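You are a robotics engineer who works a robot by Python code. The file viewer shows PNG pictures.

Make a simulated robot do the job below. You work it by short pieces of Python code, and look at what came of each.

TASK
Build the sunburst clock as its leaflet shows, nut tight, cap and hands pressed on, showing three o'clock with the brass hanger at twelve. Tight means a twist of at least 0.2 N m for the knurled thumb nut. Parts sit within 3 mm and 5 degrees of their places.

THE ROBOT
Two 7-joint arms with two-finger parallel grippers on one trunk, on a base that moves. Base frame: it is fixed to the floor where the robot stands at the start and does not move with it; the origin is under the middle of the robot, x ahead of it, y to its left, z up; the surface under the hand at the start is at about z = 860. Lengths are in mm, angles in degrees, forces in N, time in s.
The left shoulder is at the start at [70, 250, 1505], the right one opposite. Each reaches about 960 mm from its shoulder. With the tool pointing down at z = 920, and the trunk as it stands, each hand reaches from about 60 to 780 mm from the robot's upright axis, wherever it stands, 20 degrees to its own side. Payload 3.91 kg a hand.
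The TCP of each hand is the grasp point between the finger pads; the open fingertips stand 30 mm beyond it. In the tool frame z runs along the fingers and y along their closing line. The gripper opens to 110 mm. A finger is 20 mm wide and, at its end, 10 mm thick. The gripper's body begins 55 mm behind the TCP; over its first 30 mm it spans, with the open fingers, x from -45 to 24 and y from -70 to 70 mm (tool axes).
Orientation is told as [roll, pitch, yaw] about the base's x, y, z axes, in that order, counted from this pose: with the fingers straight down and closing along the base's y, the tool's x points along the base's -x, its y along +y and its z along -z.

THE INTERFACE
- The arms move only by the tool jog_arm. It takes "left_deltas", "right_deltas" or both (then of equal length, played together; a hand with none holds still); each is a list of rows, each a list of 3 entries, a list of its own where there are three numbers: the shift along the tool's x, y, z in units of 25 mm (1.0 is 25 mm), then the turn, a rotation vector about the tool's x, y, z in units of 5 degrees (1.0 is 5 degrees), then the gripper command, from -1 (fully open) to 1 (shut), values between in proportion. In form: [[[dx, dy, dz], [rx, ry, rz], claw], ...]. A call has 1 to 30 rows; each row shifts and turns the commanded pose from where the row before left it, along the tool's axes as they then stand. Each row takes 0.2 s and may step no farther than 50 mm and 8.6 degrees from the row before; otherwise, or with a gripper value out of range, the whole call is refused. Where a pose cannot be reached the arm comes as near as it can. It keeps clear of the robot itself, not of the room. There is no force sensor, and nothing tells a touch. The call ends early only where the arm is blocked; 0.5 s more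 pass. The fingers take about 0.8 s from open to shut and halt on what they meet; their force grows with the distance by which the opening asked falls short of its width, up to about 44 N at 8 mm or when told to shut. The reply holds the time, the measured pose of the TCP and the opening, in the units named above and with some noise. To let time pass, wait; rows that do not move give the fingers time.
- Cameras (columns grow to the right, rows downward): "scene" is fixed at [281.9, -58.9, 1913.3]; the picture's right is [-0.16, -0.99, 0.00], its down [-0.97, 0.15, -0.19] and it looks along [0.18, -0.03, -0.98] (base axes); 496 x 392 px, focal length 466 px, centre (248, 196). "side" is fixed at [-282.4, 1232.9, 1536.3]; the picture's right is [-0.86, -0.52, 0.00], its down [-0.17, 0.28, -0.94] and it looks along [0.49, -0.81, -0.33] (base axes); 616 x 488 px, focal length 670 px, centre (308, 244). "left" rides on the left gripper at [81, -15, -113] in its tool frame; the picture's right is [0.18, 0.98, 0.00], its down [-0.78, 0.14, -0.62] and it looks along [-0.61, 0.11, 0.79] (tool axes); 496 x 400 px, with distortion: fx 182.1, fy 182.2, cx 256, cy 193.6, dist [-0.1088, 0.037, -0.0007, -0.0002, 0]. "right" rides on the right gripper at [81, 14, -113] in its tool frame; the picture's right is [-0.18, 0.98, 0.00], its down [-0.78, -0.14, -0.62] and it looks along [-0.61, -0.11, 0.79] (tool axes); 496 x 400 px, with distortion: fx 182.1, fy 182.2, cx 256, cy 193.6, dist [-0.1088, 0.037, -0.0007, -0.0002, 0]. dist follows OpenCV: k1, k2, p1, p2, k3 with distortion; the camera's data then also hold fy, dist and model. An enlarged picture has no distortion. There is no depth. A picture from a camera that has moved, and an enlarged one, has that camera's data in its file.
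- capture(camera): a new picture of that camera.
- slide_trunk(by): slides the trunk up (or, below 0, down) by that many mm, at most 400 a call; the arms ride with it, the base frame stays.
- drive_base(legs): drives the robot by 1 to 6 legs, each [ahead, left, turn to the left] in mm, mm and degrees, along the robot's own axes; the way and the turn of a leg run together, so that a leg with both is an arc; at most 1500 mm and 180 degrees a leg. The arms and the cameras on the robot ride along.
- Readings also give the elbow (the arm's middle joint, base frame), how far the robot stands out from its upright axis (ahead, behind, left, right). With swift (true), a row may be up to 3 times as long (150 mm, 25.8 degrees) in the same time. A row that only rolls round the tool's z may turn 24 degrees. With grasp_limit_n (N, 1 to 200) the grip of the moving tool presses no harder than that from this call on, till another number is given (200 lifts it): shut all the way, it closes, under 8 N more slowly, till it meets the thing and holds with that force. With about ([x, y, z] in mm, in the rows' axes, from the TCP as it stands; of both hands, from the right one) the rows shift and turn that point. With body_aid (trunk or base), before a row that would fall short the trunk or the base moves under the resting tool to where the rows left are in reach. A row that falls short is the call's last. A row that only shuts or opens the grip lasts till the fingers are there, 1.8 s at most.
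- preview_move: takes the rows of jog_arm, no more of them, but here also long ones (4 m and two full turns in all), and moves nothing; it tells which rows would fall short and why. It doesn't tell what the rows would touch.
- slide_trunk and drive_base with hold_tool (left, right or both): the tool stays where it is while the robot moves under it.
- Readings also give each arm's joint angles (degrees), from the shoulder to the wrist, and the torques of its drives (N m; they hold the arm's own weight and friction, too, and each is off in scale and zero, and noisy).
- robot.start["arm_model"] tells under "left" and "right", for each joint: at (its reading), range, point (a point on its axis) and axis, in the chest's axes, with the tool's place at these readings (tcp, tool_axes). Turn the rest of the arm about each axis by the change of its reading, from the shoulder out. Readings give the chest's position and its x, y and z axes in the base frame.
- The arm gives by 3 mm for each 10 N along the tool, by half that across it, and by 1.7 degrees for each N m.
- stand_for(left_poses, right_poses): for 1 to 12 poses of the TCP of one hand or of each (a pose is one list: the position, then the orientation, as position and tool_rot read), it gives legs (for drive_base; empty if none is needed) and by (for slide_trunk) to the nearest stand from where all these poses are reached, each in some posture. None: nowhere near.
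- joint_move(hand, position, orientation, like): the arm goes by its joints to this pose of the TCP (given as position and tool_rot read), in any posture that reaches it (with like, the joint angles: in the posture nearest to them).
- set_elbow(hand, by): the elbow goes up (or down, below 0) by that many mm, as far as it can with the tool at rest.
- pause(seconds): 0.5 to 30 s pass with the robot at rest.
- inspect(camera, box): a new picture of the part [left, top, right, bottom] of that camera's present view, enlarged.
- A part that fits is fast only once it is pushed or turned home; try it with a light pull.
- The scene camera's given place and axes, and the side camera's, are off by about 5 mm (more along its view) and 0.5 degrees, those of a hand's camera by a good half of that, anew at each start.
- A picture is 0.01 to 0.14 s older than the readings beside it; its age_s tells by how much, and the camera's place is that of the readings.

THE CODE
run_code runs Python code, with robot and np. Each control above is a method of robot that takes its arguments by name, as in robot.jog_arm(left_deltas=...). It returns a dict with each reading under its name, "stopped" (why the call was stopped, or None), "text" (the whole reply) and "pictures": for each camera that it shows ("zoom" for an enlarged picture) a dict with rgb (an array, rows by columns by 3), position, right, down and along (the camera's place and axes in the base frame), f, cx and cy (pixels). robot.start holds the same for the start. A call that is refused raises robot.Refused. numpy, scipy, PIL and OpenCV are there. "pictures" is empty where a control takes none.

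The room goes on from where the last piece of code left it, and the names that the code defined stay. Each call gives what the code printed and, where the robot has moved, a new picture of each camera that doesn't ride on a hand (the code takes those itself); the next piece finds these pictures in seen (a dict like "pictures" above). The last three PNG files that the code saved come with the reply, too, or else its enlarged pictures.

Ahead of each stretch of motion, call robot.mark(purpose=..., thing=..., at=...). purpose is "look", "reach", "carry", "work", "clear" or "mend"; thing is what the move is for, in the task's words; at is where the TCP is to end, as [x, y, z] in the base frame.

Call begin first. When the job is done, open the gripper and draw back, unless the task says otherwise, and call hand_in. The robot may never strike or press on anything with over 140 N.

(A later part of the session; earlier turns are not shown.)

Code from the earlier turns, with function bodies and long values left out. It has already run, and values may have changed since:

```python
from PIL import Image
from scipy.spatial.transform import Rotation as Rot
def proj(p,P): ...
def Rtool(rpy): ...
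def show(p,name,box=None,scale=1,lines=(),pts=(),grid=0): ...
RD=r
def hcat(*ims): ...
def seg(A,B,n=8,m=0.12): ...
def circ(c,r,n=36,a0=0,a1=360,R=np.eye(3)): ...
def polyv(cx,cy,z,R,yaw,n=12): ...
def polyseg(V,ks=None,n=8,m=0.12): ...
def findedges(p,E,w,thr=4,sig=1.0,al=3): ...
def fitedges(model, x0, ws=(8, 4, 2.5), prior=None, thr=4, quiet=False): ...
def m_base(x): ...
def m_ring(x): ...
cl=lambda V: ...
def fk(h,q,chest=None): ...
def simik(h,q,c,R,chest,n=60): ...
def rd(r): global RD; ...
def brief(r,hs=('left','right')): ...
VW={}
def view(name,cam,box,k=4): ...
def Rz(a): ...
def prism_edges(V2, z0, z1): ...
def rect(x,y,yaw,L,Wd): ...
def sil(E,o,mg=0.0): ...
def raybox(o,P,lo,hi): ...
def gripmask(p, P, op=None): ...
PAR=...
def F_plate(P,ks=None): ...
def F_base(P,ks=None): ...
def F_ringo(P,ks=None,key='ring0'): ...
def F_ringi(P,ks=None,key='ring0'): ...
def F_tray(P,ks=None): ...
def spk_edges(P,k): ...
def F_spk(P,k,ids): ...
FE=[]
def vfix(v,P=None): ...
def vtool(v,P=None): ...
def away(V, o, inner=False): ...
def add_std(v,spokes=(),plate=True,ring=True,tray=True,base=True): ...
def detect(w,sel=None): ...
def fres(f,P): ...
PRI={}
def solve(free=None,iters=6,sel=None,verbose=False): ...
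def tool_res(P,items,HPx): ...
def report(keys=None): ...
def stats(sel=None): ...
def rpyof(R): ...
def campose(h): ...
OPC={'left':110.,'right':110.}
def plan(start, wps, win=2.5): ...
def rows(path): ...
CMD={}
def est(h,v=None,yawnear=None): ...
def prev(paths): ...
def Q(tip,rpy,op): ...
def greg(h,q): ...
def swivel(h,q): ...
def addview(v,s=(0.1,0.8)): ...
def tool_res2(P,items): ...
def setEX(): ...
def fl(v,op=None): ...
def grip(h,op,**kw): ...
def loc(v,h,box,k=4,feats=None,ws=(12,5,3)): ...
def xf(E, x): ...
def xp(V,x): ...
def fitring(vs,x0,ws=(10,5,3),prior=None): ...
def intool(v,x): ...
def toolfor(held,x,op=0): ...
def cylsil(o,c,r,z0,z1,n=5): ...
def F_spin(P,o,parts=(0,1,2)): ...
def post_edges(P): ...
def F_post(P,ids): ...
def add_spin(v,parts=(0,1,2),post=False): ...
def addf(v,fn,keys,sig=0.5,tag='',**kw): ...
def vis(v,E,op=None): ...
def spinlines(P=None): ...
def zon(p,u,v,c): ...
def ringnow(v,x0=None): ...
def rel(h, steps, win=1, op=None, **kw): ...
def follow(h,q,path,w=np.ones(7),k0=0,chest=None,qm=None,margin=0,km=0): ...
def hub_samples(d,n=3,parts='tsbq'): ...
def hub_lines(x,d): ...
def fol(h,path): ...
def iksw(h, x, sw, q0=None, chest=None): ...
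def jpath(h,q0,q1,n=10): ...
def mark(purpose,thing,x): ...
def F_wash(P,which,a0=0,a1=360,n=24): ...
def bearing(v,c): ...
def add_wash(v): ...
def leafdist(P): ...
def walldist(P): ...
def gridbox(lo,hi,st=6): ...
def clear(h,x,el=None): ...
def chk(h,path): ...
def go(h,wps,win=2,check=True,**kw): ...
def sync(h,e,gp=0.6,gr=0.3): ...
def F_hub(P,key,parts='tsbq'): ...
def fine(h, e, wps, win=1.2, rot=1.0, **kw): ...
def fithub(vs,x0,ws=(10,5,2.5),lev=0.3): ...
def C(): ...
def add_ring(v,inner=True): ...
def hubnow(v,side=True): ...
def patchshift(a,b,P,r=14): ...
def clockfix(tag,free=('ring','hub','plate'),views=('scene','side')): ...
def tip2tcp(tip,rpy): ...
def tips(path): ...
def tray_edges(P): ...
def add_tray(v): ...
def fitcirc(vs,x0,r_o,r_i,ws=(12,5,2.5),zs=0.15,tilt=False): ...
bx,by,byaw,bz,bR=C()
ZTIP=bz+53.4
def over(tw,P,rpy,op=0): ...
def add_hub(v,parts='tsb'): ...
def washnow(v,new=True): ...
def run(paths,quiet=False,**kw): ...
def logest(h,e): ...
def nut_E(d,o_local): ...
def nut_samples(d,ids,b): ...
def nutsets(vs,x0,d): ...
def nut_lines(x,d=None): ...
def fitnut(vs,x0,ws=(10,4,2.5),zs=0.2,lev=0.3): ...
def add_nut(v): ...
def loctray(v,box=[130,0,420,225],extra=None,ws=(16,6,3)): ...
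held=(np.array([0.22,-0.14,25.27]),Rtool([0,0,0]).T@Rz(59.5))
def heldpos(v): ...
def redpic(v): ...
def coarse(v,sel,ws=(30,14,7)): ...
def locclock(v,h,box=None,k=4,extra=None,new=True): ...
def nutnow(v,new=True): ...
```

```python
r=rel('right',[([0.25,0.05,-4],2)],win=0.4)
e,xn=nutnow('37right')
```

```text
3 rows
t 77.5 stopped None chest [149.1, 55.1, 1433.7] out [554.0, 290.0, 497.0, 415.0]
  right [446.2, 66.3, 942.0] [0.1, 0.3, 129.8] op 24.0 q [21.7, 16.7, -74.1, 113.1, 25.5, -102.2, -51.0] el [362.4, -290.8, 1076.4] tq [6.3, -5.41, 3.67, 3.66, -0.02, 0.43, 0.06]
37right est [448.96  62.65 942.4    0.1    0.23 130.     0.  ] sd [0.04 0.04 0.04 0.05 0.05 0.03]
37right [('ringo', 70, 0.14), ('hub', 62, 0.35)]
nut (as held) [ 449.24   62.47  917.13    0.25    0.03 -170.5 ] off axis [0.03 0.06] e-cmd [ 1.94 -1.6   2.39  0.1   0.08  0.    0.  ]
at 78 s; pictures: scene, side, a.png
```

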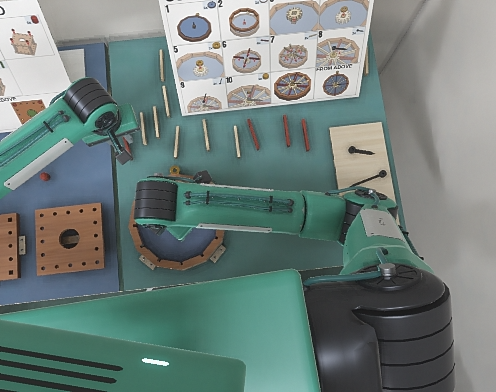

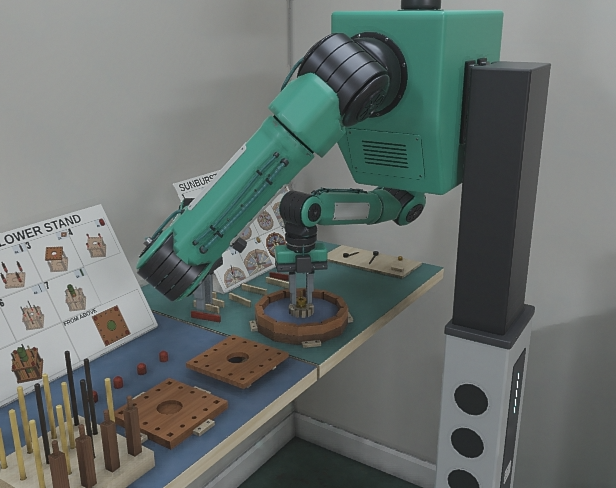

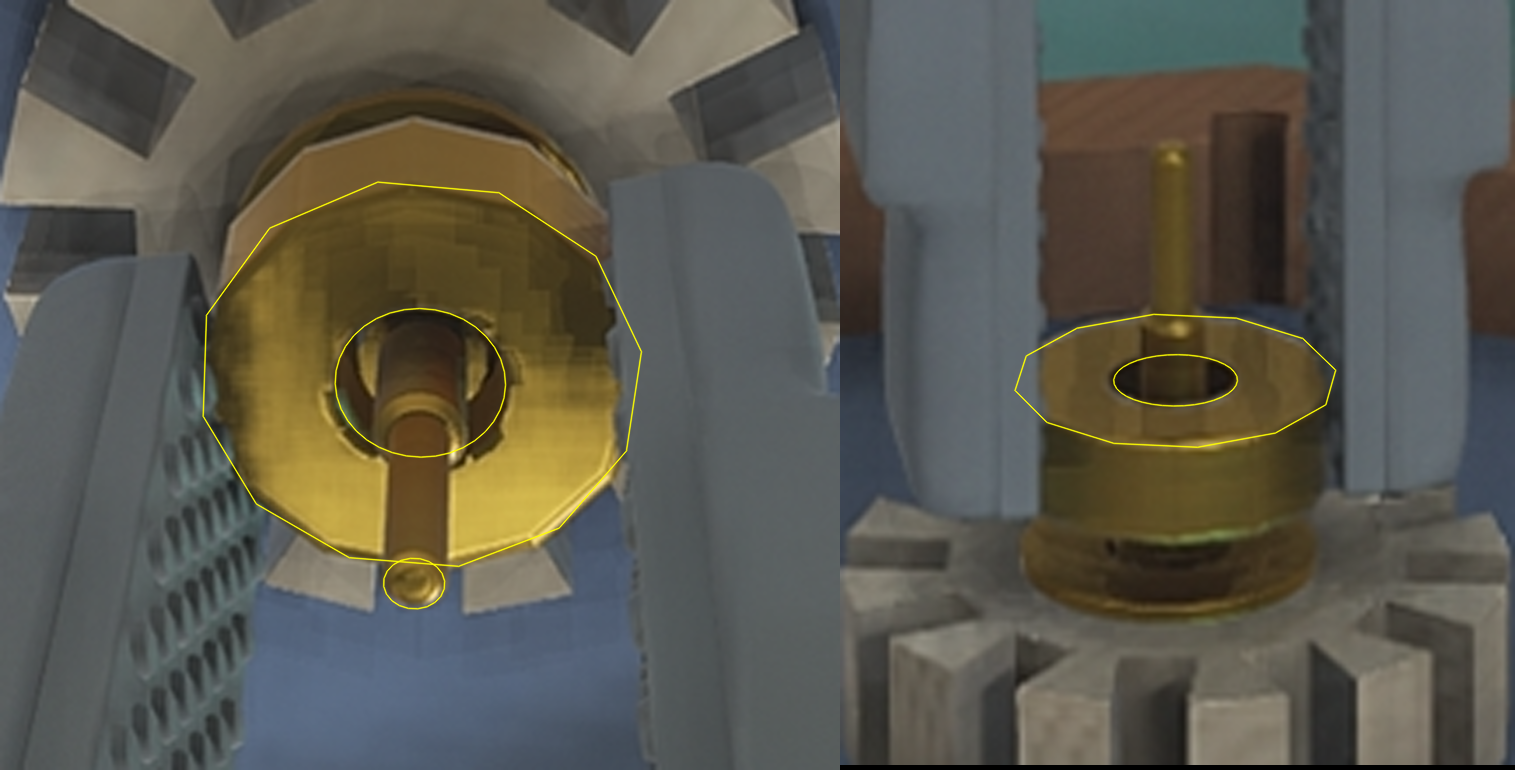

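```python
def roll(h,degs,op=None,**kw):
    # pure turns about the tool's z; positive is clockwise seen from above
    op=CMD[h][6] if op is None else op
    r=rd(robot.jog_arm(**{h+'_deltas':[[[0,0,0],[0,0,d/5],float(np.clip(1-op/55,-1,1))] for d in degs]},**kw))
    R=Rtool(CMD[h][3:6])@Rz(sum(degs)); y=CMD[h][5]-sum(degs); CMD[h][3:6]=rpyof(R); CMD[h][5]+=360*round((y-CMD[h][5])/360); CMD[h][6]=op; OPC[h]=op
    brief(r,[h]); return r
mark('work','knurled thumb nut',[bx,by,937])
r=roll('right',[8,16,21,21,16,8])
e,xn=nutnow('38right')
```

```text
t 79.1 stopped None chest [149.0, 55.5, 1433.6] out [554.0, 290.0, 497.0, 356.0]
  right [447.3, 65.0, 942.7] [-0.3, 0.1, 39.9] op 24.0 q [0.6, 6.1, -52.0, 113.0, 4.1, -108.6, 13.6] el [232.2, -221.0, 1034.6] tq [1.32, -7.35, -0.57, 4.53, 0.43, -0.16, 0.07]
38right est [449.17  62.68 941.96  -0.29  -0.05  40.37   0.  ] sd [0.04 0.04 0.04 0.05 0.05 0.03]
38right [('ringo', 68, 0.15), ('hub', 61, 0.23)]
nut (as held) [449.2   62.34 916.69  -0.19   0.23  99.87] off axis [-0.01 -0.06] e-cmd [ 2.16 -1.58  1.95 -0.14 -0.05  0.37  0.  ]
at 79 s; pictures: scene, side, a.png
```

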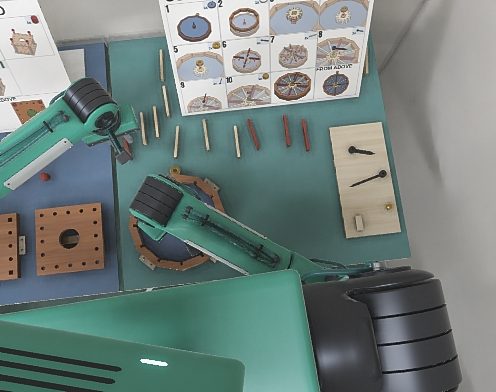

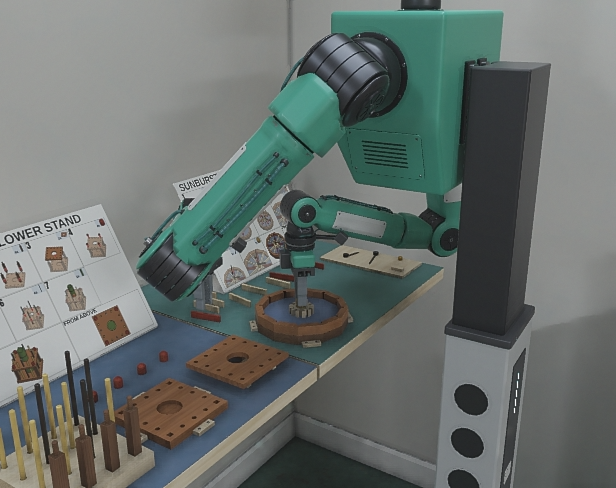

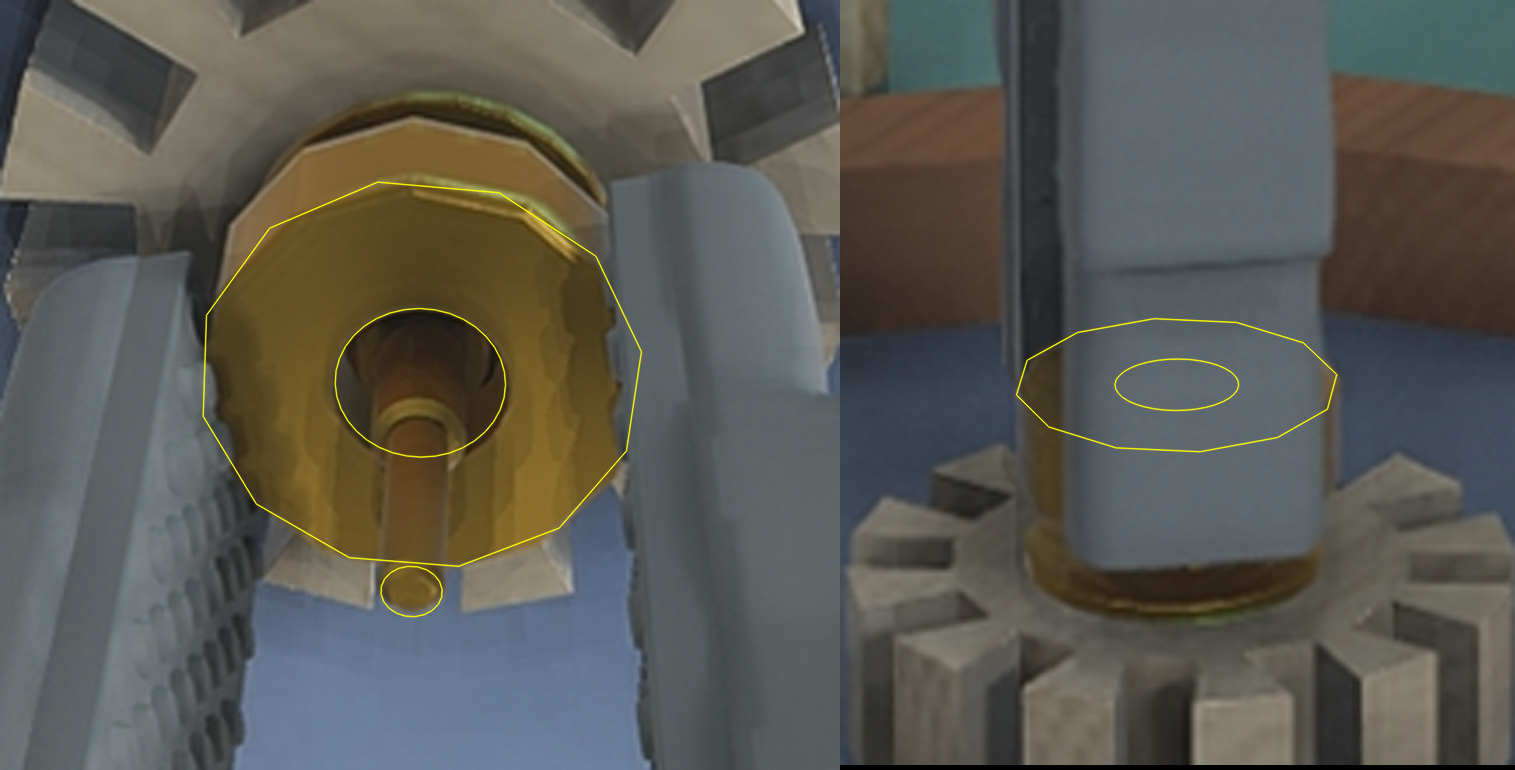

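```python
def stroke(tot,mx=23.5):
    n=int(np.ceil(abs(tot)/mx+1.0)); w=np.ones(n); w[0]=w[-1]=0.5; d=w/w.sum()*tot; return d.tolist()
def pv(h,degs): return robot.preview_move(**{h+'_deltas':[[[0,0,0],[0,0,d/5],1] for d in degs]})['text']
print(stroke(140),pv('right',stroke(140)))
s=CMD['right'].copy(); t=s.copy(); t[5]-=140; t2=s.copy(); t2[5]+=130
o=follow('right',RD['right_joint angles'],plan(s,[(t,10,20),(t2,10,20)],0),margin=12,km=0.1); print(o.round(0))
```

```text
[11.666666666666666, 23.333333333333332, 23.333333333333332, 23.333333333333332, 23.333333333333332, 23.333333333333332, 11.666666666666666] every row is in reach
[[  -4.    2.  -47.  113.   -1. -109.   27.  202. -197. 1034.    1.]
 [  -8.   -2.  -43.  113.   -7. -108.   39.  174. -169. 1036.    9.]
 [ -12.   -6.  -39.  113.  -13. -107.   52.  148. -138. 1043.   16.]
 [ -15.  -11.  -35.  113.  -18. -105.   65.  126. -105. 1054.   24.]
 [ -19.  -16.  -31.  113.  -23. -103.   79.  108.  -75. 1067.   31.]
 [ -21.  -20.  -29.  113.  -27. -101.   94.   97.  -50. 1079.   36.]
 [ -23.  -23.  -27.  113.  -30.  -99.  110.   90.  -30. 1090.   41.]
 [ -20.  -18.  -30.  113.  -25. -102.  103.  103.  -63. 1072.   33.]
 [ -16.  -12.  -34.  113.  -19. -105.   90.  122.  -99. 1056.   25.]
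 [ -13.   -7.  -38.  113.  -14. -107.   77.  143. -130. 1045.   18.]
 [  -9.   -3.  -42.  113.   -9. -108.   64.  166. -160. 1038.   11.]
 [  -5.    1.  -46.  113.   -3. -109.   50.  192. -187. 1034.    4.]
 [  -1.    5.  -50.  113.    2. -109.   37.  220. -213. 1034.   -3.]
 [   4.    8.  -55.  113.    8. -108.   24.  251. -236. 1038.  -10.]
 [   8.   11.  -60.  113.   13. -107.   11.  282. -256. 1044.  -17.]
 [  13.   14.  -65.  113.   18. -105.   -3.  312. -273. 1054.  -24.]
 [  18.   16.  -70.  113.   23. -103.  -17.  342. -285. 1066.  -30.]
 [  23.   17.  -75.  113.   27. -101.  -32.  370. -295. 1080.  -36.]
 [  28.   18.  -80.  113.   31.  -99.  -47.  397. -301. 1095.  -42.]
 [  32.   19.  -85.  113.   34.  -96.  -62.  422. -305. 1111.  -48.]
 [  37.   19.  -90.  113.   37.  -93.  -78.  446. -306. 1128.  -53.]]
at 79 s; pictures: scene, side
```

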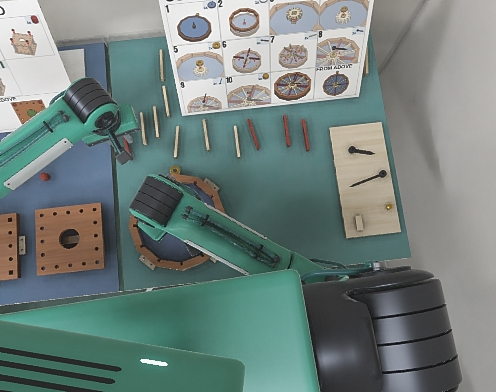

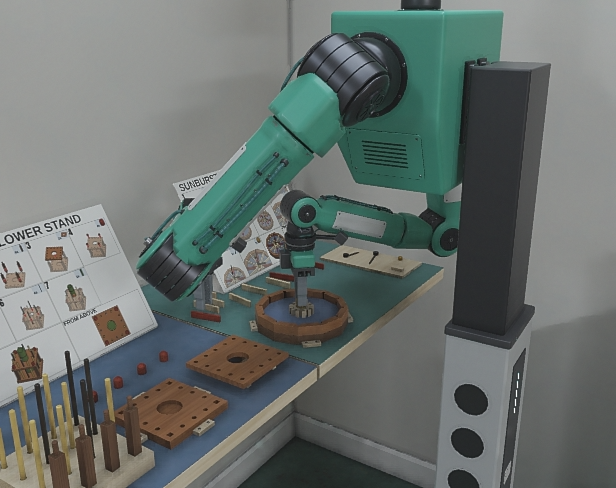

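```python
r=roll('right',stroke(100))
e,xn=nutnow('39right')
```

```text
t 80.6 stopped None chest [148.9, 55.0, 1434.1] out [554.0, 290.0, 496.0, 317.0]
  right [448.6, 63.5, 941.3] [-0.2, -0.5, -60.1] op 24.0 q [-13.5, -8.2, -37.1, 113.0, -15.8, -106.4, 90.8] el [138.0, -125.3, 1047.0] tq [-0.51, -12.64, -4.33, 4.81, 0.92, 0.46, 0.06]
39right est [449.25  62.53 941.54  -0.14  -0.62 -59.74   0.  ] sd [0.04 0.04 0.04 0.05 0.05 0.03]
39right [('ringo', 66, 0.12), ('hub', 56, 0.31)]
nut (as held) [449.1   62.38 916.26  -0.61  -0.19  -0.24] off axis [-0.11 -0.03] e-cmd [ 2.24 -1.73  1.52 -0.17 -0.47  0.26  0.  ]
at 81 s; pictures: scene, side, a.png
```

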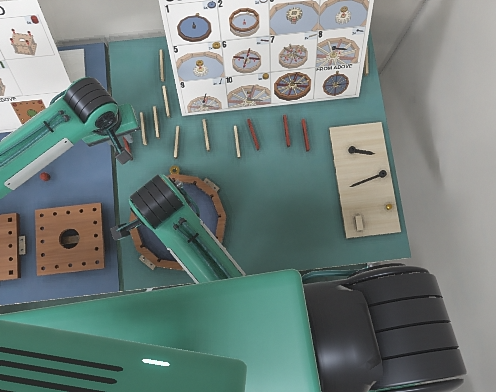

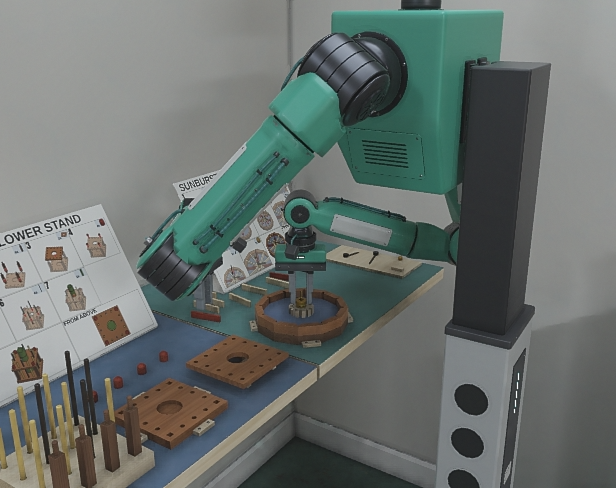

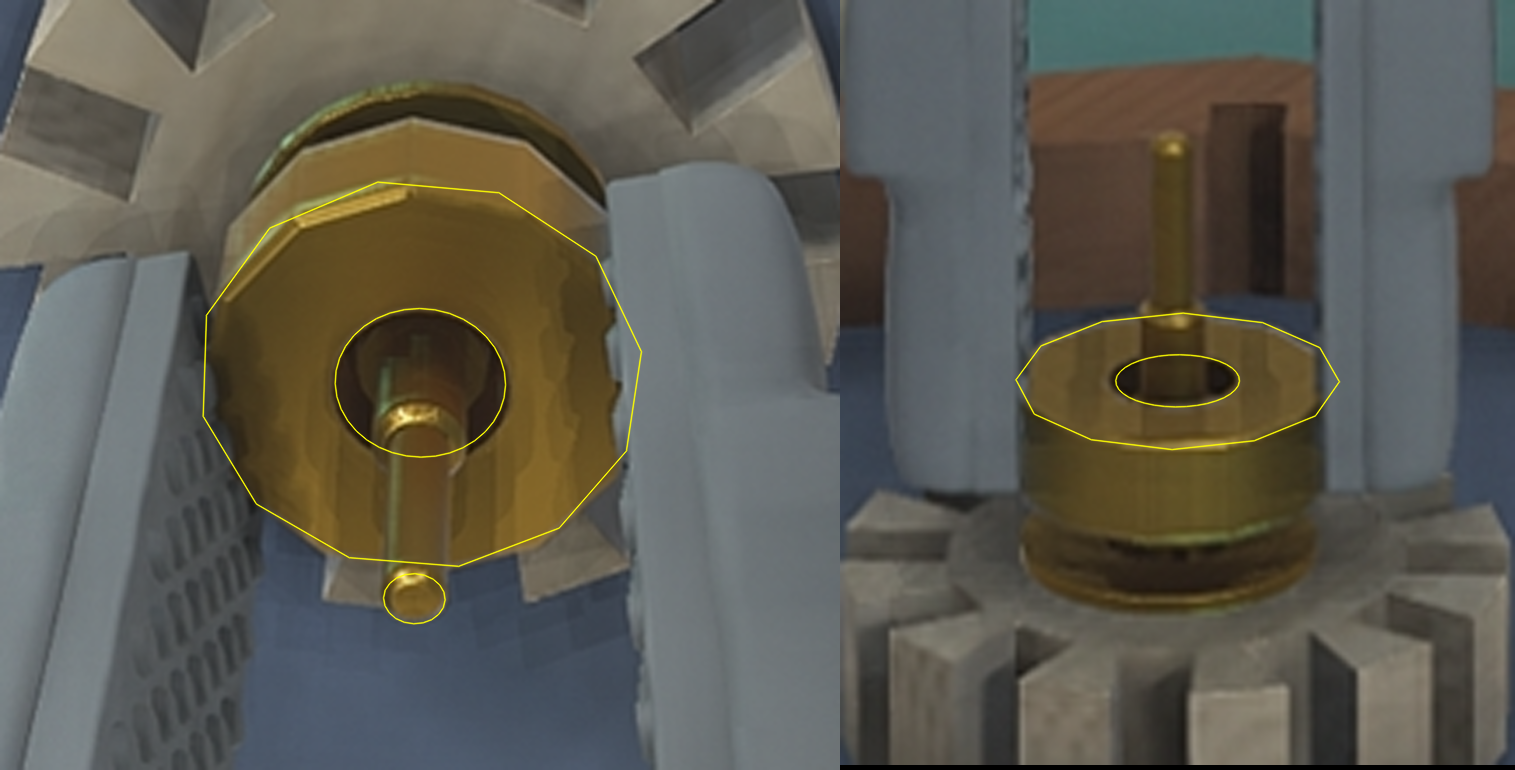

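```python
def rows_roll(degs,op): return [[[0,0,0],[0,0,d/5],float(np.clip(1-op/55,-1,1))] for d in degs]
def play(h,rws,**kw):
    r=rd(robot.jog_arm(**{h+'_deltas':rws},**kw)); c=CMD[h][:3].copy(); R=Rtool(CMD[h][3:6]); y=CMD[h][5]
    for d,w,cl_ in rws:
        c=c+R@np.array(d,float)*25; R=R@Rot.from_rotvec(np.radians(np.array(w,float)*5)).as_matrix(); y-=w[2]*5
    CMD[h][:3]=c; CMD[h][3:6]=rpyof(R); CMD[h][5]+=360*round((y-CMD[h][5])/360); CMD[h][6]=OPC[h]=55*(1-rws[-1][2]); brief(r,[h]); return r
r=play('right',[[[0,0,0],[0,0,0],1-36/55]]+rows_roll(stroke(-240),36))
e=locclock('40right','right',extra=lambda v:add_hub(v,'ts')); print('e-cmd',e-CMD['right'])
c,R=vtool('40right'); print('nut top in tool',R.T@(np.array([bx,by,916.26])-c))
p=vfix('40right'); q=proj(p,[bx,by,916])[0]; show(p,'a.png',[q[0]-150,q[1]-120,q[0]+150,q[1]+120],3,[cl(circ(np.r_[C()[:2],ZTIP],1.65,20)[:,:3]),cl(circ(np.r_[C()[:2],916.26],5.15,20)[:,:3])]);
```

```text
t 83.8 stopped None chest [149.9, 55.1, 1433.4] out [554.0, 290.0, 497.0, 422.0]
  right [445.7, 64.4, 940.3] [0.3, 0.0, -179.8] op 35.8 q [41.8, 18.7, -94.9, 112.9, 39.9, -90.5, -83.8] el [468.6, -306.4, 1145.2] tq [9.13, -4.4, 6.8, 3.93, 0.01, 0.08, 0.05]
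40right est [449.89  63.55 940.05   0.33  -0.11 180.07  36.  ] sd [0.03 0.05 0.03 0.05 0.04 0.03]
40right [('ringo', 65, 0.2), ('hub', 66, 0.44)]
e-cmd [ 2.88 -0.71  0.04  0.22 -0.21  0.07  0.  ]
nut top in tool [-0.63  1.01 23.8 ]
at 84 s; pictures: scene, side, a.png
```

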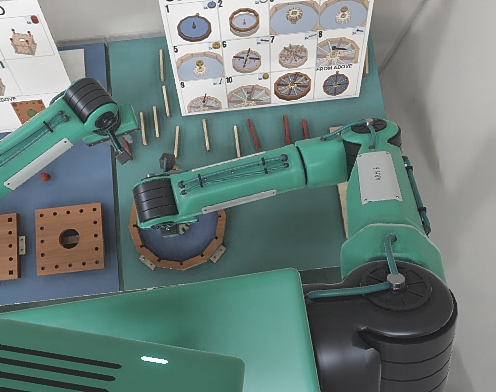

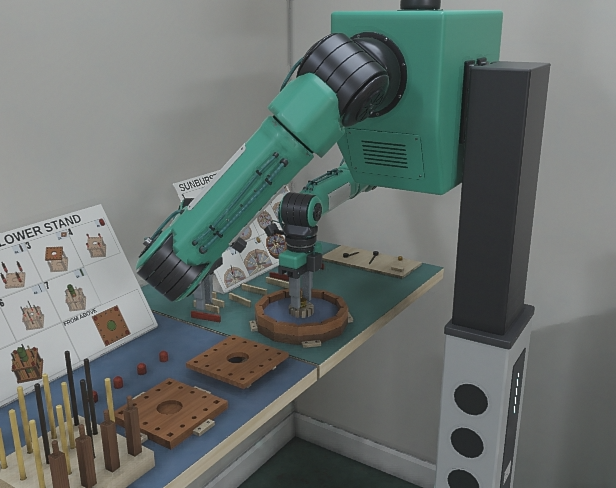

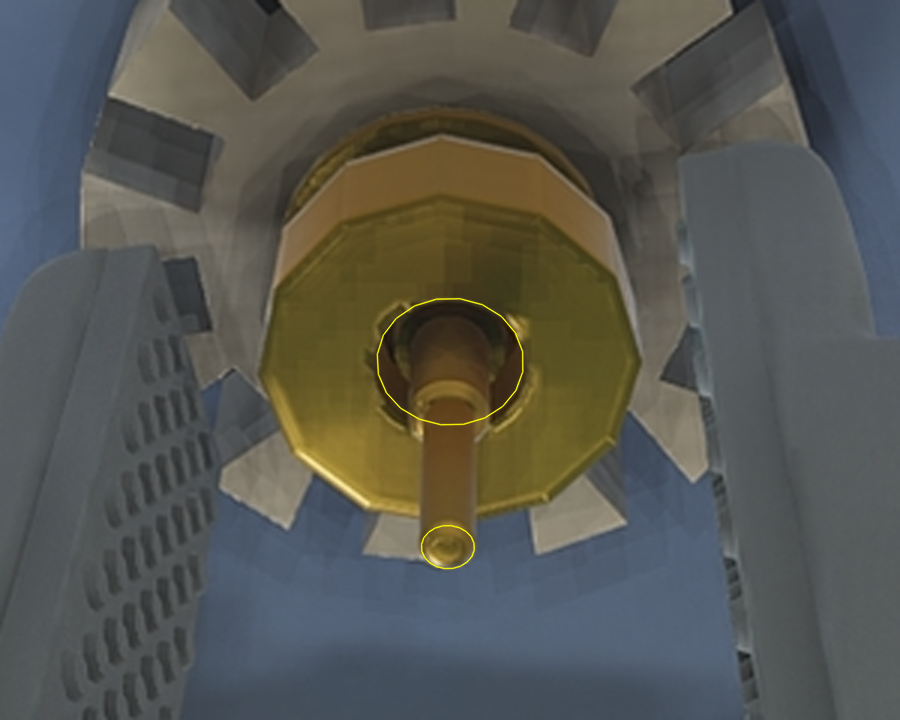

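```python
def shiftrow(h,d,op): return [(Rtool(CMD[h][3:6]).T@np.array(d,float)/25).tolist(),[0,0,0],float(1-op/55)]
def nutz(v):
    # height of the nut's top from its own outline, as a check on slipping
    c,R=vtool(v); best=None
    for y0 in(0,10,20):
        x=fitnut([v],np.r_[C()[:2],nutz.z,0,0,y0],ws=(5,3,2),zs=1.0,lev=0.02) if False else None
r=play('right',[shiftrow('right',[bx-e[0]+0.1,by-e[1]-0.2,0],30),[[0,0,0],[0,0,0],1]]+rows_roll(stroke(240),0))
held=(np.array([0.0,0,23.8]),held[1]); e,xn=nutnow('41right')
```

```text
t 86.9 stopped None chest [149.7, 56.3, 1433.4] out [555.0, 290.0, 497.0, 315.0]
  right [447.1, 61.7, 938.2] [0.1, -0.5, -60.5] op 25.6 q [-13.4, -7.2, -37.6, 113.1, -14.9, -105.8, 92.3] el [138.6, -132.5, 1043.7] tq [-1.77, -10.3, -3.5, 5.43, 0.47, -1.09, 0.09]
41right est [449.02  62.63 938.57   0.16  -0.58 -60.5    0.  ] sd [0.04 0.04 0.04 0.05 0.05 0.03]
41right [('ringo', 65, 0.13), ('hub', 55, 0.45)]
nut (as held) [449.19  62.45 914.77  -0.42  -0.43  -0.99] off axis [-0.02  0.05] e-cmd [ 2.58 -0.28 -1.44  0.13 -0.43 -0.5   0.  ]
at 87 s; pictures: scene, side, a.png
```

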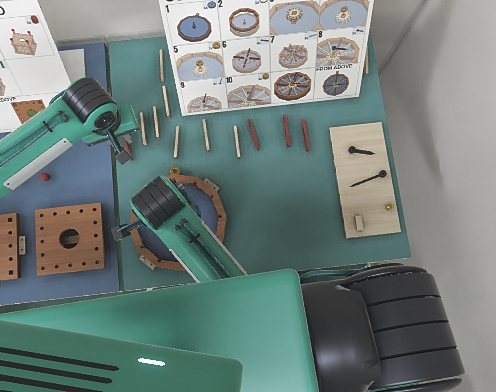

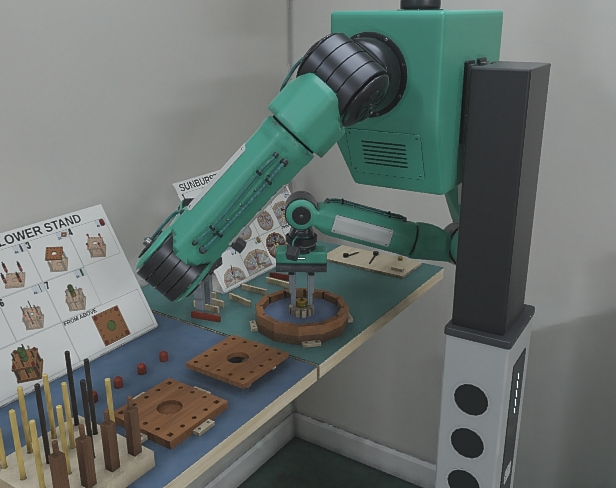

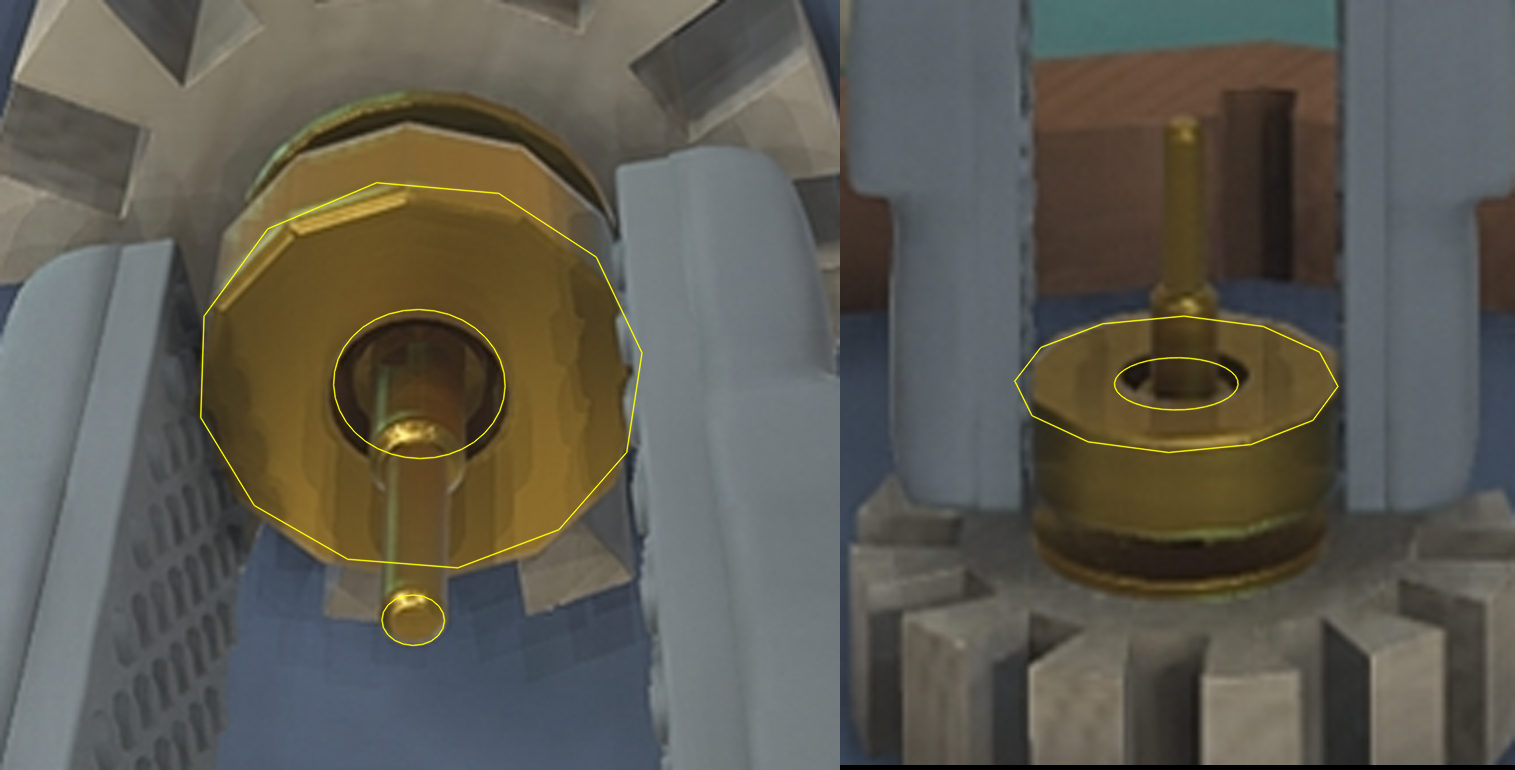

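```python
def backwind(v,deg=240):
    r=play('right',[[[0,0,0],[0,0,0],1-36/55]]+rows_roll(stroke(-deg),36))
    e=locclock(v,'right',extra=lambda v:add_hub(v,'ts')); print('e-cmd',e-CMD['right']); return e
def sidenut(v):
    b=view(v,'side',[275,270,335,325],6); p=vfix(v); q=proj(p,[bx,by,912])[0]
    return show(p,None,[q[0]-60,q[1]-75,q[0]+60,q[1]+45],6,[np.array([[bx,by,901],[bx,by,940]])])
NZ=915.25
e=backwind('42right')
r=play('right',[shiftrow('right',[bx-e[0]+0.05,by-e[1]-0.1,NZ+24.2-e[2]],30),[[0,0,0],[0,0,0],1],shiftrow('right',[0,0,-0.6],0)]+rows_roll(stroke(240),0))
held=(np.array([0.0,0,24.2]),held[1]); e,xn=nutnow('43right')
```

```text
t 90.2 stopped None chest [150.4, 55.0, 1433.5] out [554.0, 290.0, 497.0, 422.0]
  right [445.8, 64.1, 941.3] [0.6, 0.0, -179.9] op 35.5 q [42.0, 18.7, -95.3, 113.2, 40.0, -90.6, -83.6] el [473.1, -300.8, 1146.1] tq [9.54, -4.19, 7.07, 4.23, -0.02, -0.04, 0.09]
42right est [449.37  62.73 940.96   0.51  -0.13 180.17  36.  ] sd [0.03 0.05 0.03 0.05 0.04 0.03]
42right [('ringo', 66, 0.19), ('hub', 66, 0.41)]
e-cmd [ 2.93 -0.18  0.95  0.4  -0.22  0.17  0.  ]
t 93.7 stopped None chest [148.5, 56.0, 1433.3] out [554.0, 290.0, 497.0, 315.0]
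  right [447.1, 61.8, 939.7] [-0.1, -0.7, -60.0] op 25.5 q [-12.9, -7.1, -37.9, 112.8, -14.7, -106.3, 92.2] el [141.2, -133.8, 1045.2] tq [-0.52, -10.25, -3.1, 3.89, 0.55, 0.06, 0.03]
43right est [449.18  62.66 939.41  -0.07  -0.81 -59.85   0.  ] sd [0.04 0.04 0.04 0.05 0.05 0.03]
43right [('ringo', 66, 0.16), ('hub', 58, 0.42)]
nut (as held) [449.33  62.35 915.21  -0.73  -0.35  -0.34] off axis [ 0.12 -0.06] e-cmd [ 2.86  0.17  1.51 -0.09 -0.66  0.15  0.  ]
at 94 s; pictures: scene, side, a.png
```

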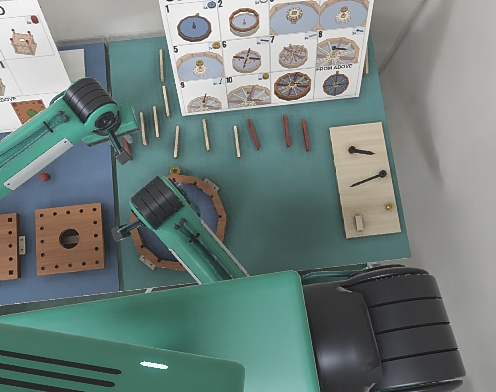

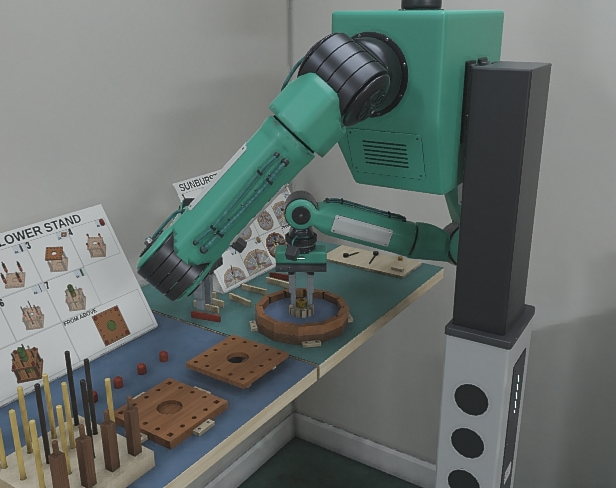

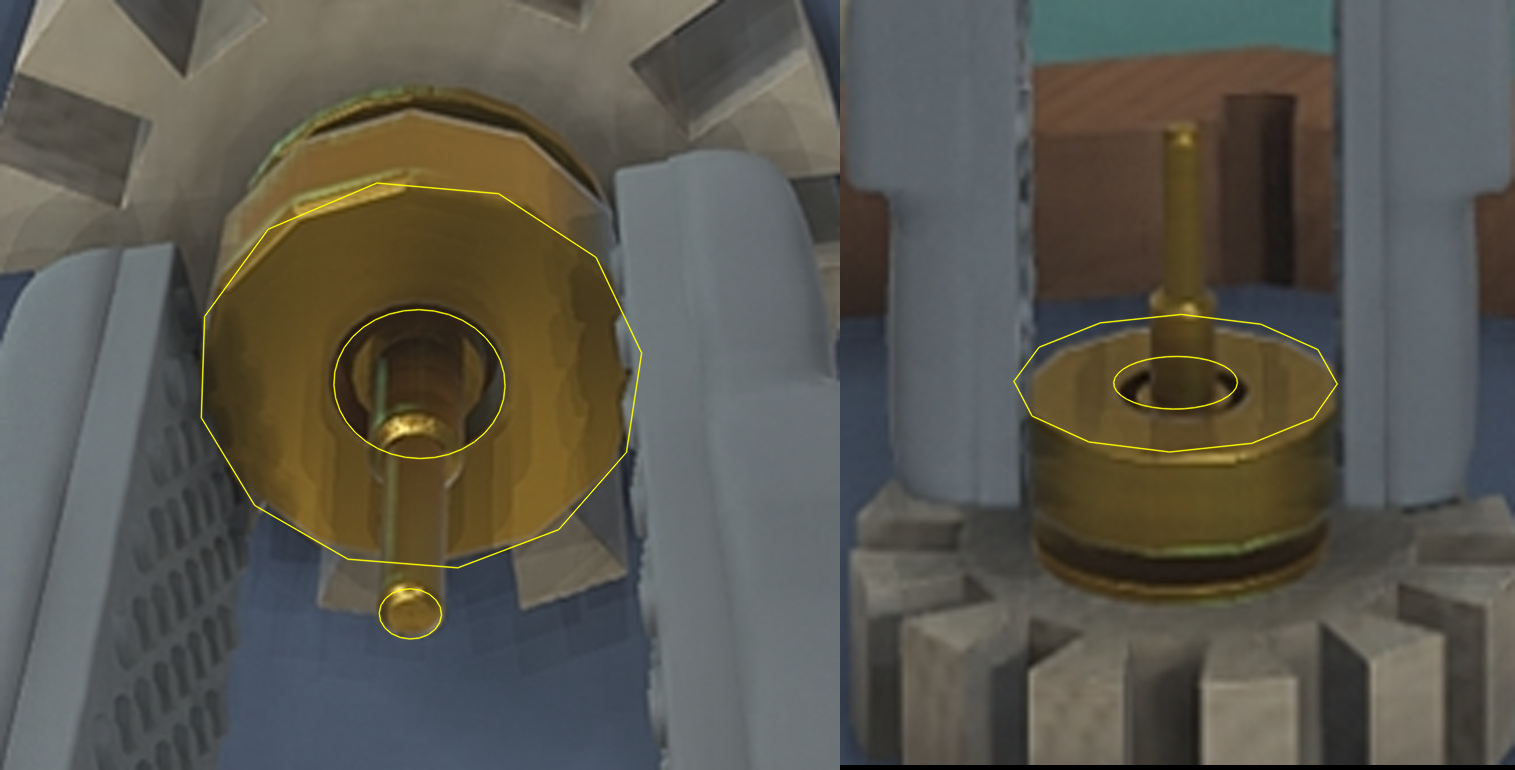

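```python
NZ=914.25
e=backwind('44right')
r=play('right',[shiftrow('right',[bx-e[0]+0.05,by-e[1]-0.1,NZ+24.2-e[2]],30),[[0,0,0],[0,0,0],1],shiftrow('right',[0,0,-0.4],0)]+rows_roll(stroke(240),0))
e=locclock('45right','right',extra=lambda v:add_hub(v,'ts')); print(e-CMD['right'])
Image.fromarray(sidenut('45s')).save('a.png')
```

```text
t 97.0 stopped None chest [149.1, 56.3, 1433.9] out [554.0, 290.0, 497.0, 423.0]
  right [445.7, 62.1, 938.1] [0.4, 0.1, 180.1] op 36.5 q [42.1, 18.8, -95.6, 112.9, 39.9, -90.1, -83.3] el [469.8, -305.7, 1148.8] tq [9.62, -3.91, 6.98, 4.03, 0.07, 0.04, 0.07]
44right est [449.5   62.38 938.2    0.53  -0.01 180.04  36.  ] sd [0.03 0.05 0.03 0.05 0.04 0.03]
44right [('ringo', 66, 0.19), ('hub', 64, 0.41)]
e-cmd [ 3.17 -0.11  0.31  0.41 -0.11  0.04  0.  ]
t 100.9 stopped None chest [149.6, 56.7, 1433.8] out [555.0, 290.0, 497.0, 315.0]
  right [445.1, 61.6, 937.7] [0.0, -0.3, -60.3] op 24.0 q [-13.1, -6.9, -37.8, 112.8, -14.3, -105.8, 92.6] el [139.8, -136.7, 1045.7] tq [-0.71, -10.3, -2.64, 5.36, 0.24, -0.61, 0.11]
45right est [449.03  62.83 937.35   0.    -0.47 -60.35   0.  ] sd [0.04 0.04 0.04 0.05 0.05 0.03]
45right [('ringo', 65, 0.13), ('hub', 52, 0.46)]
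[ 2.95  0.41 -0.39 -0.02 -0.33 -0.35  0.  ]
at 101 s; pictures: scene, side, a.png
```

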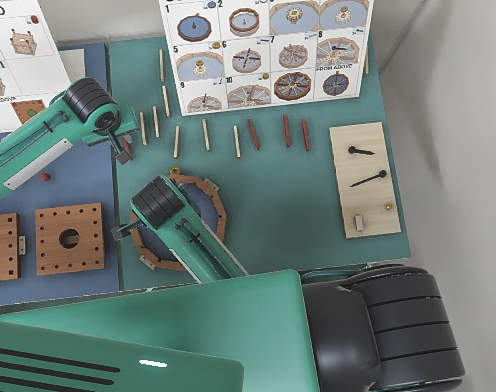

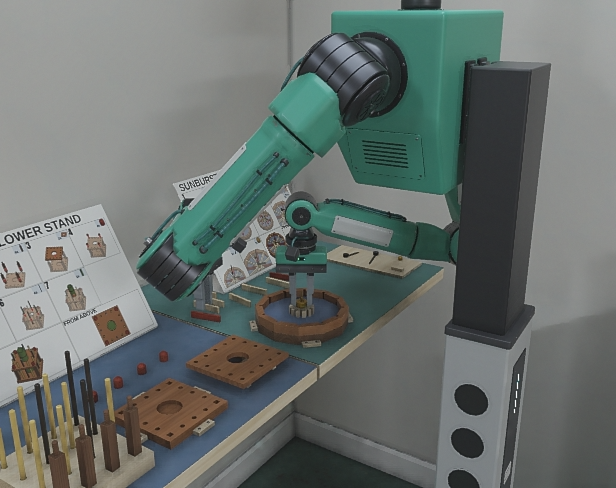

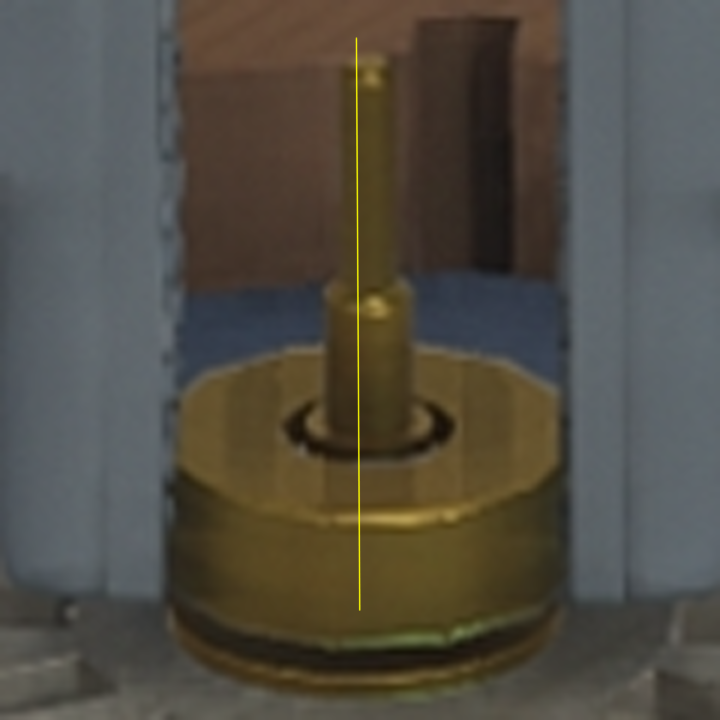

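```python
NZ=913.25
e=backwind('46right')
r=play('right',[shiftrow('right',[bx-e[0]+0.05,by-e[1]-0.1,NZ+24.4-e[2]],30),[[0,0,0],[0,0,0],1],shiftrow('right',[0,0,-0.5],0)]+rows_roll(stroke(240),0),grasp_limit_n=16)
e=locclock('47right','right',extra=lambda v:add_hub(v,'ts')); print(e-CMD['right'])
p=vfix('47right'); q=proj(p,[bx,by,912])[0]; a=show(p,None,[q[0]-120,q[1]-110,q[0]+120,q[1]+110],3.2)
Image.fromarray(hcat(a,sidenut('47s'))).save('a.png')
```

```text
t 104.2 stopped None chest [149.0, 55.4, 1434.3] out [554.0, 290.0, 497.0, 424.0]
  right [445.4, 63.5, 936.3] [0.4, 0.2, -179.8] op 36.0 q [42.6, 18.8, -96.2, 112.7, 40.0, -89.6, -83.3] el [474.2, -304.1, 1148.7] tq [9.89, -4.56, 6.84, 3.59, 0.03, 0.07, 0.02]
46right est [450.28  62.12 937.24   0.44   0.07 180.1   36.  ] sd [0.03 0.05 0.03 0.05 0.04 0.03]
46right [('ringo', 65, 0.19), ('hub', 60, 0.38)]
e-cmd [ 4.19 -0.29 -0.51  0.33 -0.03  0.1   0.  ]
t 108.1 stopped None chest [149.2, 56.6, 1433.4] out [555.0, 290.0, 497.0, 314.0]
  right [446.2, 61.9, 937.8] [0.0, -0.5, -59.9] op 24.4 q [-12.8, -6.5, -38.2, 112.9, -14.0, -106.2, 92.8] el [141.4, -136.4, 1042.2] tq [-1.49, -9.94, -2.49, 5.41, 0.29, -1.04, 0.08]
47right est [448.84  63.15 937.87  -0.12  -0.58 -59.98   0.  ] sd [0.05 0.04 0.04 0.05 0.05 0.03]
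47right [('ringo', 64, 0.19), ('hub', 52, 0.53)]
[ 3.77  0.55  0.21 -0.15 -0.44  0.02  0.  ]
at 108 s; pictures: scene, side, a.png
```

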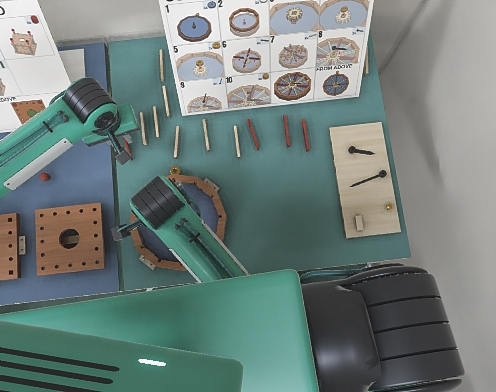

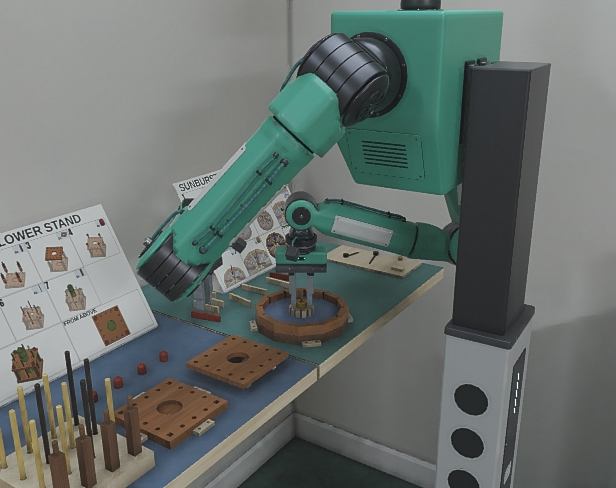

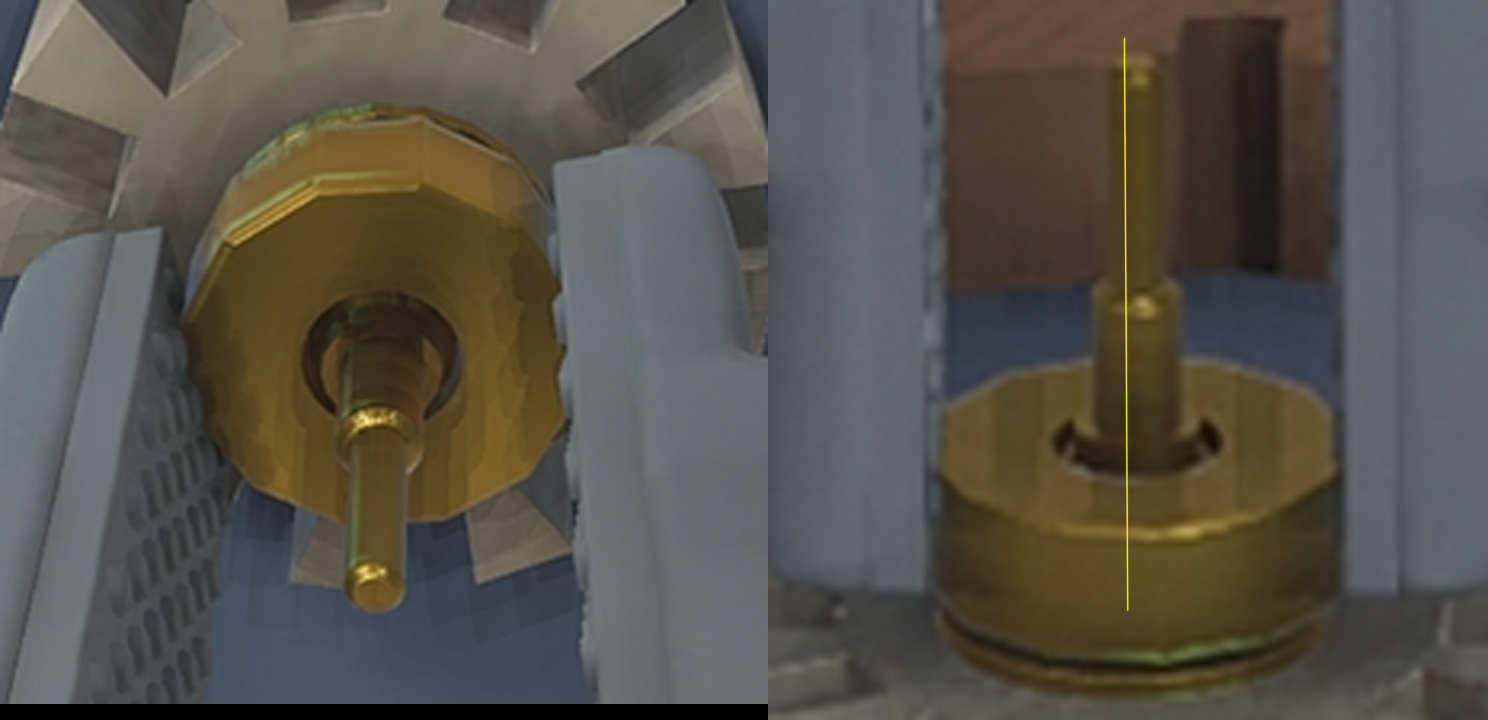

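```python
NZ=912.22
e=backwind('48right')
r=play('right',[shiftrow('right',[bx-e[0]+0.05,by-e[1]-0.1,NZ+24.6-e[2]],30),[[0,0,0],[0,0,0],1],shiftrow('right',[0,0,-0.4],0)]+rows_roll(stroke(115),0),grasp_limit_n=22)
tot=115
def t7(): return RD['right_joint torques'][6]
while abs(t7()-0.06)<0.13 and tot<235:
    r=roll('right',[7.5,7.5]); tot+=15
print('turned',tot,t7())
e=locclock('49right','right',extra=lambda v:add_hub(v,'ts')); print(e-CMD['right'])
p=vfix('49right'); q=proj(p,[bx,by,912])[0]; a=show(p,None,[q[0]-120,q[1]-110,q[0]+120,q[1]+110],3.2)
Image.fromarray(hcat(a,sidenut('49s'))).save('a.png')
```

```text
t 111.4 stopped None chest [149.2, 55.3, 1434.1] out [554.0, 290.0, 497.0, 423.0]
  right [443.6, 63.3, 937.2] [0.5, 0.1, 180.0] op 35.7 q [42.8, 18.6, -96.5, 113.0, 40.2, -89.7, -82.4] el [475.9, -303.1, 1148.9] tq [9.88, -3.72, 7.37, 4.0, 0.07, -0.06, 0.06]
48right est [448.06  62.66 937.97   0.55  -0.04 179.79  36.  ] sd [0.03 0.05 0.03 0.05 0.04 0.03]
48right [('ringo', 66, 0.17), ('hub', 65, 0.43)]
e-cmd [ 3.    0.06  0.32  0.43 -0.14 -0.21  0.  ]
t 114.1 stopped None chest [148.9, 55.4, 1434.1] out [554.0, 290.0, 497.0, 409.0]
  right [447.3, 60.5, 937.2] [-0.2, 0.2, 64.7] op 24.2 q [15.9, 15.4, -68.3, 112.7, 20.8, -103.6, 8.1] el [328.0, -283.2, 1060.8] tq [3.81, -3.61, 2.37, 4.16, 0.33, -0.29, 0.09]
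t 114.9 stopped None chest [148.7, 55.3, 1434.1] out [554.0, 290.0, 497.0, 400.0]
  right [447.3, 60.5, 937.2] [-0.3, 0.2, 49.6] op 24.2 q [12.2, 13.8, -64.4, 112.7, 17.3, -105.0, 19.0] el [304.7, -272.0, 1053.0] tq [3.52, -6.09, 1.61, 5.37, 0.41, -0.14, 0.04]
t 115.6 stopped None chest [148.9, 55.8, 1434.1] out [554.0, 290.0, 497.0, 390.0]
  right [447.2, 60.5, 937.1] [-0.2, 0.2, 34.6] op 24.2 q [8.5, 11.9, -60.5, 112.7, 13.6, -106.1, 29.6] el [283.3, -259.0, 1042.3] tq [2.61, -5.3, 1.03, 4.74, 0.4, -0.58, 0.07]
t 116.3 stopped None chest [148.8, 55.7, 1434.1] out [554.0, 290.0, 497.0, 378.0]
  right [447.2, 60.6, 937.1] [-0.1, 0.1, 19.8] op 24.2 q [4.9, 9.8, -56.8, 112.7, 9.7, -107.0, 39.9] el [261.1, -248.1, 1039.5] tq [2.15, -5.7, 0.97, 4.84, 0.37, -0.61, 0.07]
t 117.0 stopped None chest [148.7, 55.6, 1434.0] out [554.0, 290.0, 497.0, 363.0]
  right [446.9, 60.7, 937.0] [-0.2, -0.2, 4.7] op 24.2 q [1.2, 7.3, -53.0, 112.7, 5.4, -107.5, 50.0] el [235.7, -228.6, 1036.6] tq [1.26, -5.89, 0.1, 4.95, 0.39, -0.71, 0.05]
t 117.7 stopped None chest [149.0, 55.7, 1433.9] out [555.0, 290.0, 497.0, 346.0]
  right [446.8, 60.9, 936.9] [-0.2, 0.0, -10.2] op 24.2 q [-2.3, 4.5, -49.4, 112.8, 1.0, -107.8, 60.0] el [212.8, -213.3, 1032.4] tq [1.17, -7.58, -0.2, 5.49, 0.3, -0.84, 0.07]
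t 118.4 stopped None chest [148.7, 55.7, 1434.0] out [554.0, 290.0, 497.0, 326.0]
  right [446.8, 60.9, 936.9] [-0.1, -0.1, -25.0] op 24.2 q [-5.6, 1.4, -45.8, 112.7, -3.5, -107.7, 69.8] el [187.3, -191.0, 1035.2] tq [0.07, -7.55, -0.72, 4.87, 0.19, -0.71, 0.07]
t 119.1 stopped None chest [148.6, 55.7, 1434.0] out [554.0, 290.0, 497.0, 317.0]
  right [446.8, 60.9, 936.8] [-0.1, -0.2, -40.2] op 24.2 q [-8.9, -1.9, -42.3, 112.7, -8.0, -107.2, 79.6] el [165.9, -167.4, 1035.7] tq [-0.29, -8.13, -1.38, 4.84, 0.25, -0.64, 0.08]
t 119.8 stopped None chest [148.9, 55.7, 1433.8] out [555.0, 290.0, 497.0, 313.0]
  right [446.8, 61.0, 936.7] [-0.1, -0.3, -55.2] op 24.2 q [-11.6, -5.1, -39.4, 112.7, -12.0, -106.4, 90.0] el [148.3, -145.8, 1042.4] tq [-1.24, -8.65, -1.99, 4.38, 0.17, -0.75, 0.08]
turned 235 0.08
49right est [448.38  63.62 936.72  -0.11  -0.38 -55.09   0.  ] sd [0.04 0.04 0.04 0.05 0.04 0.03]
49right [('ringo', 65, 0.22), ('hub', 60, 0.37)]
[ 2.12  1.37  0.61 -0.12 -0.23 -0.09  0.  ]
at 120 s; pictures: scene, side, a.png
```

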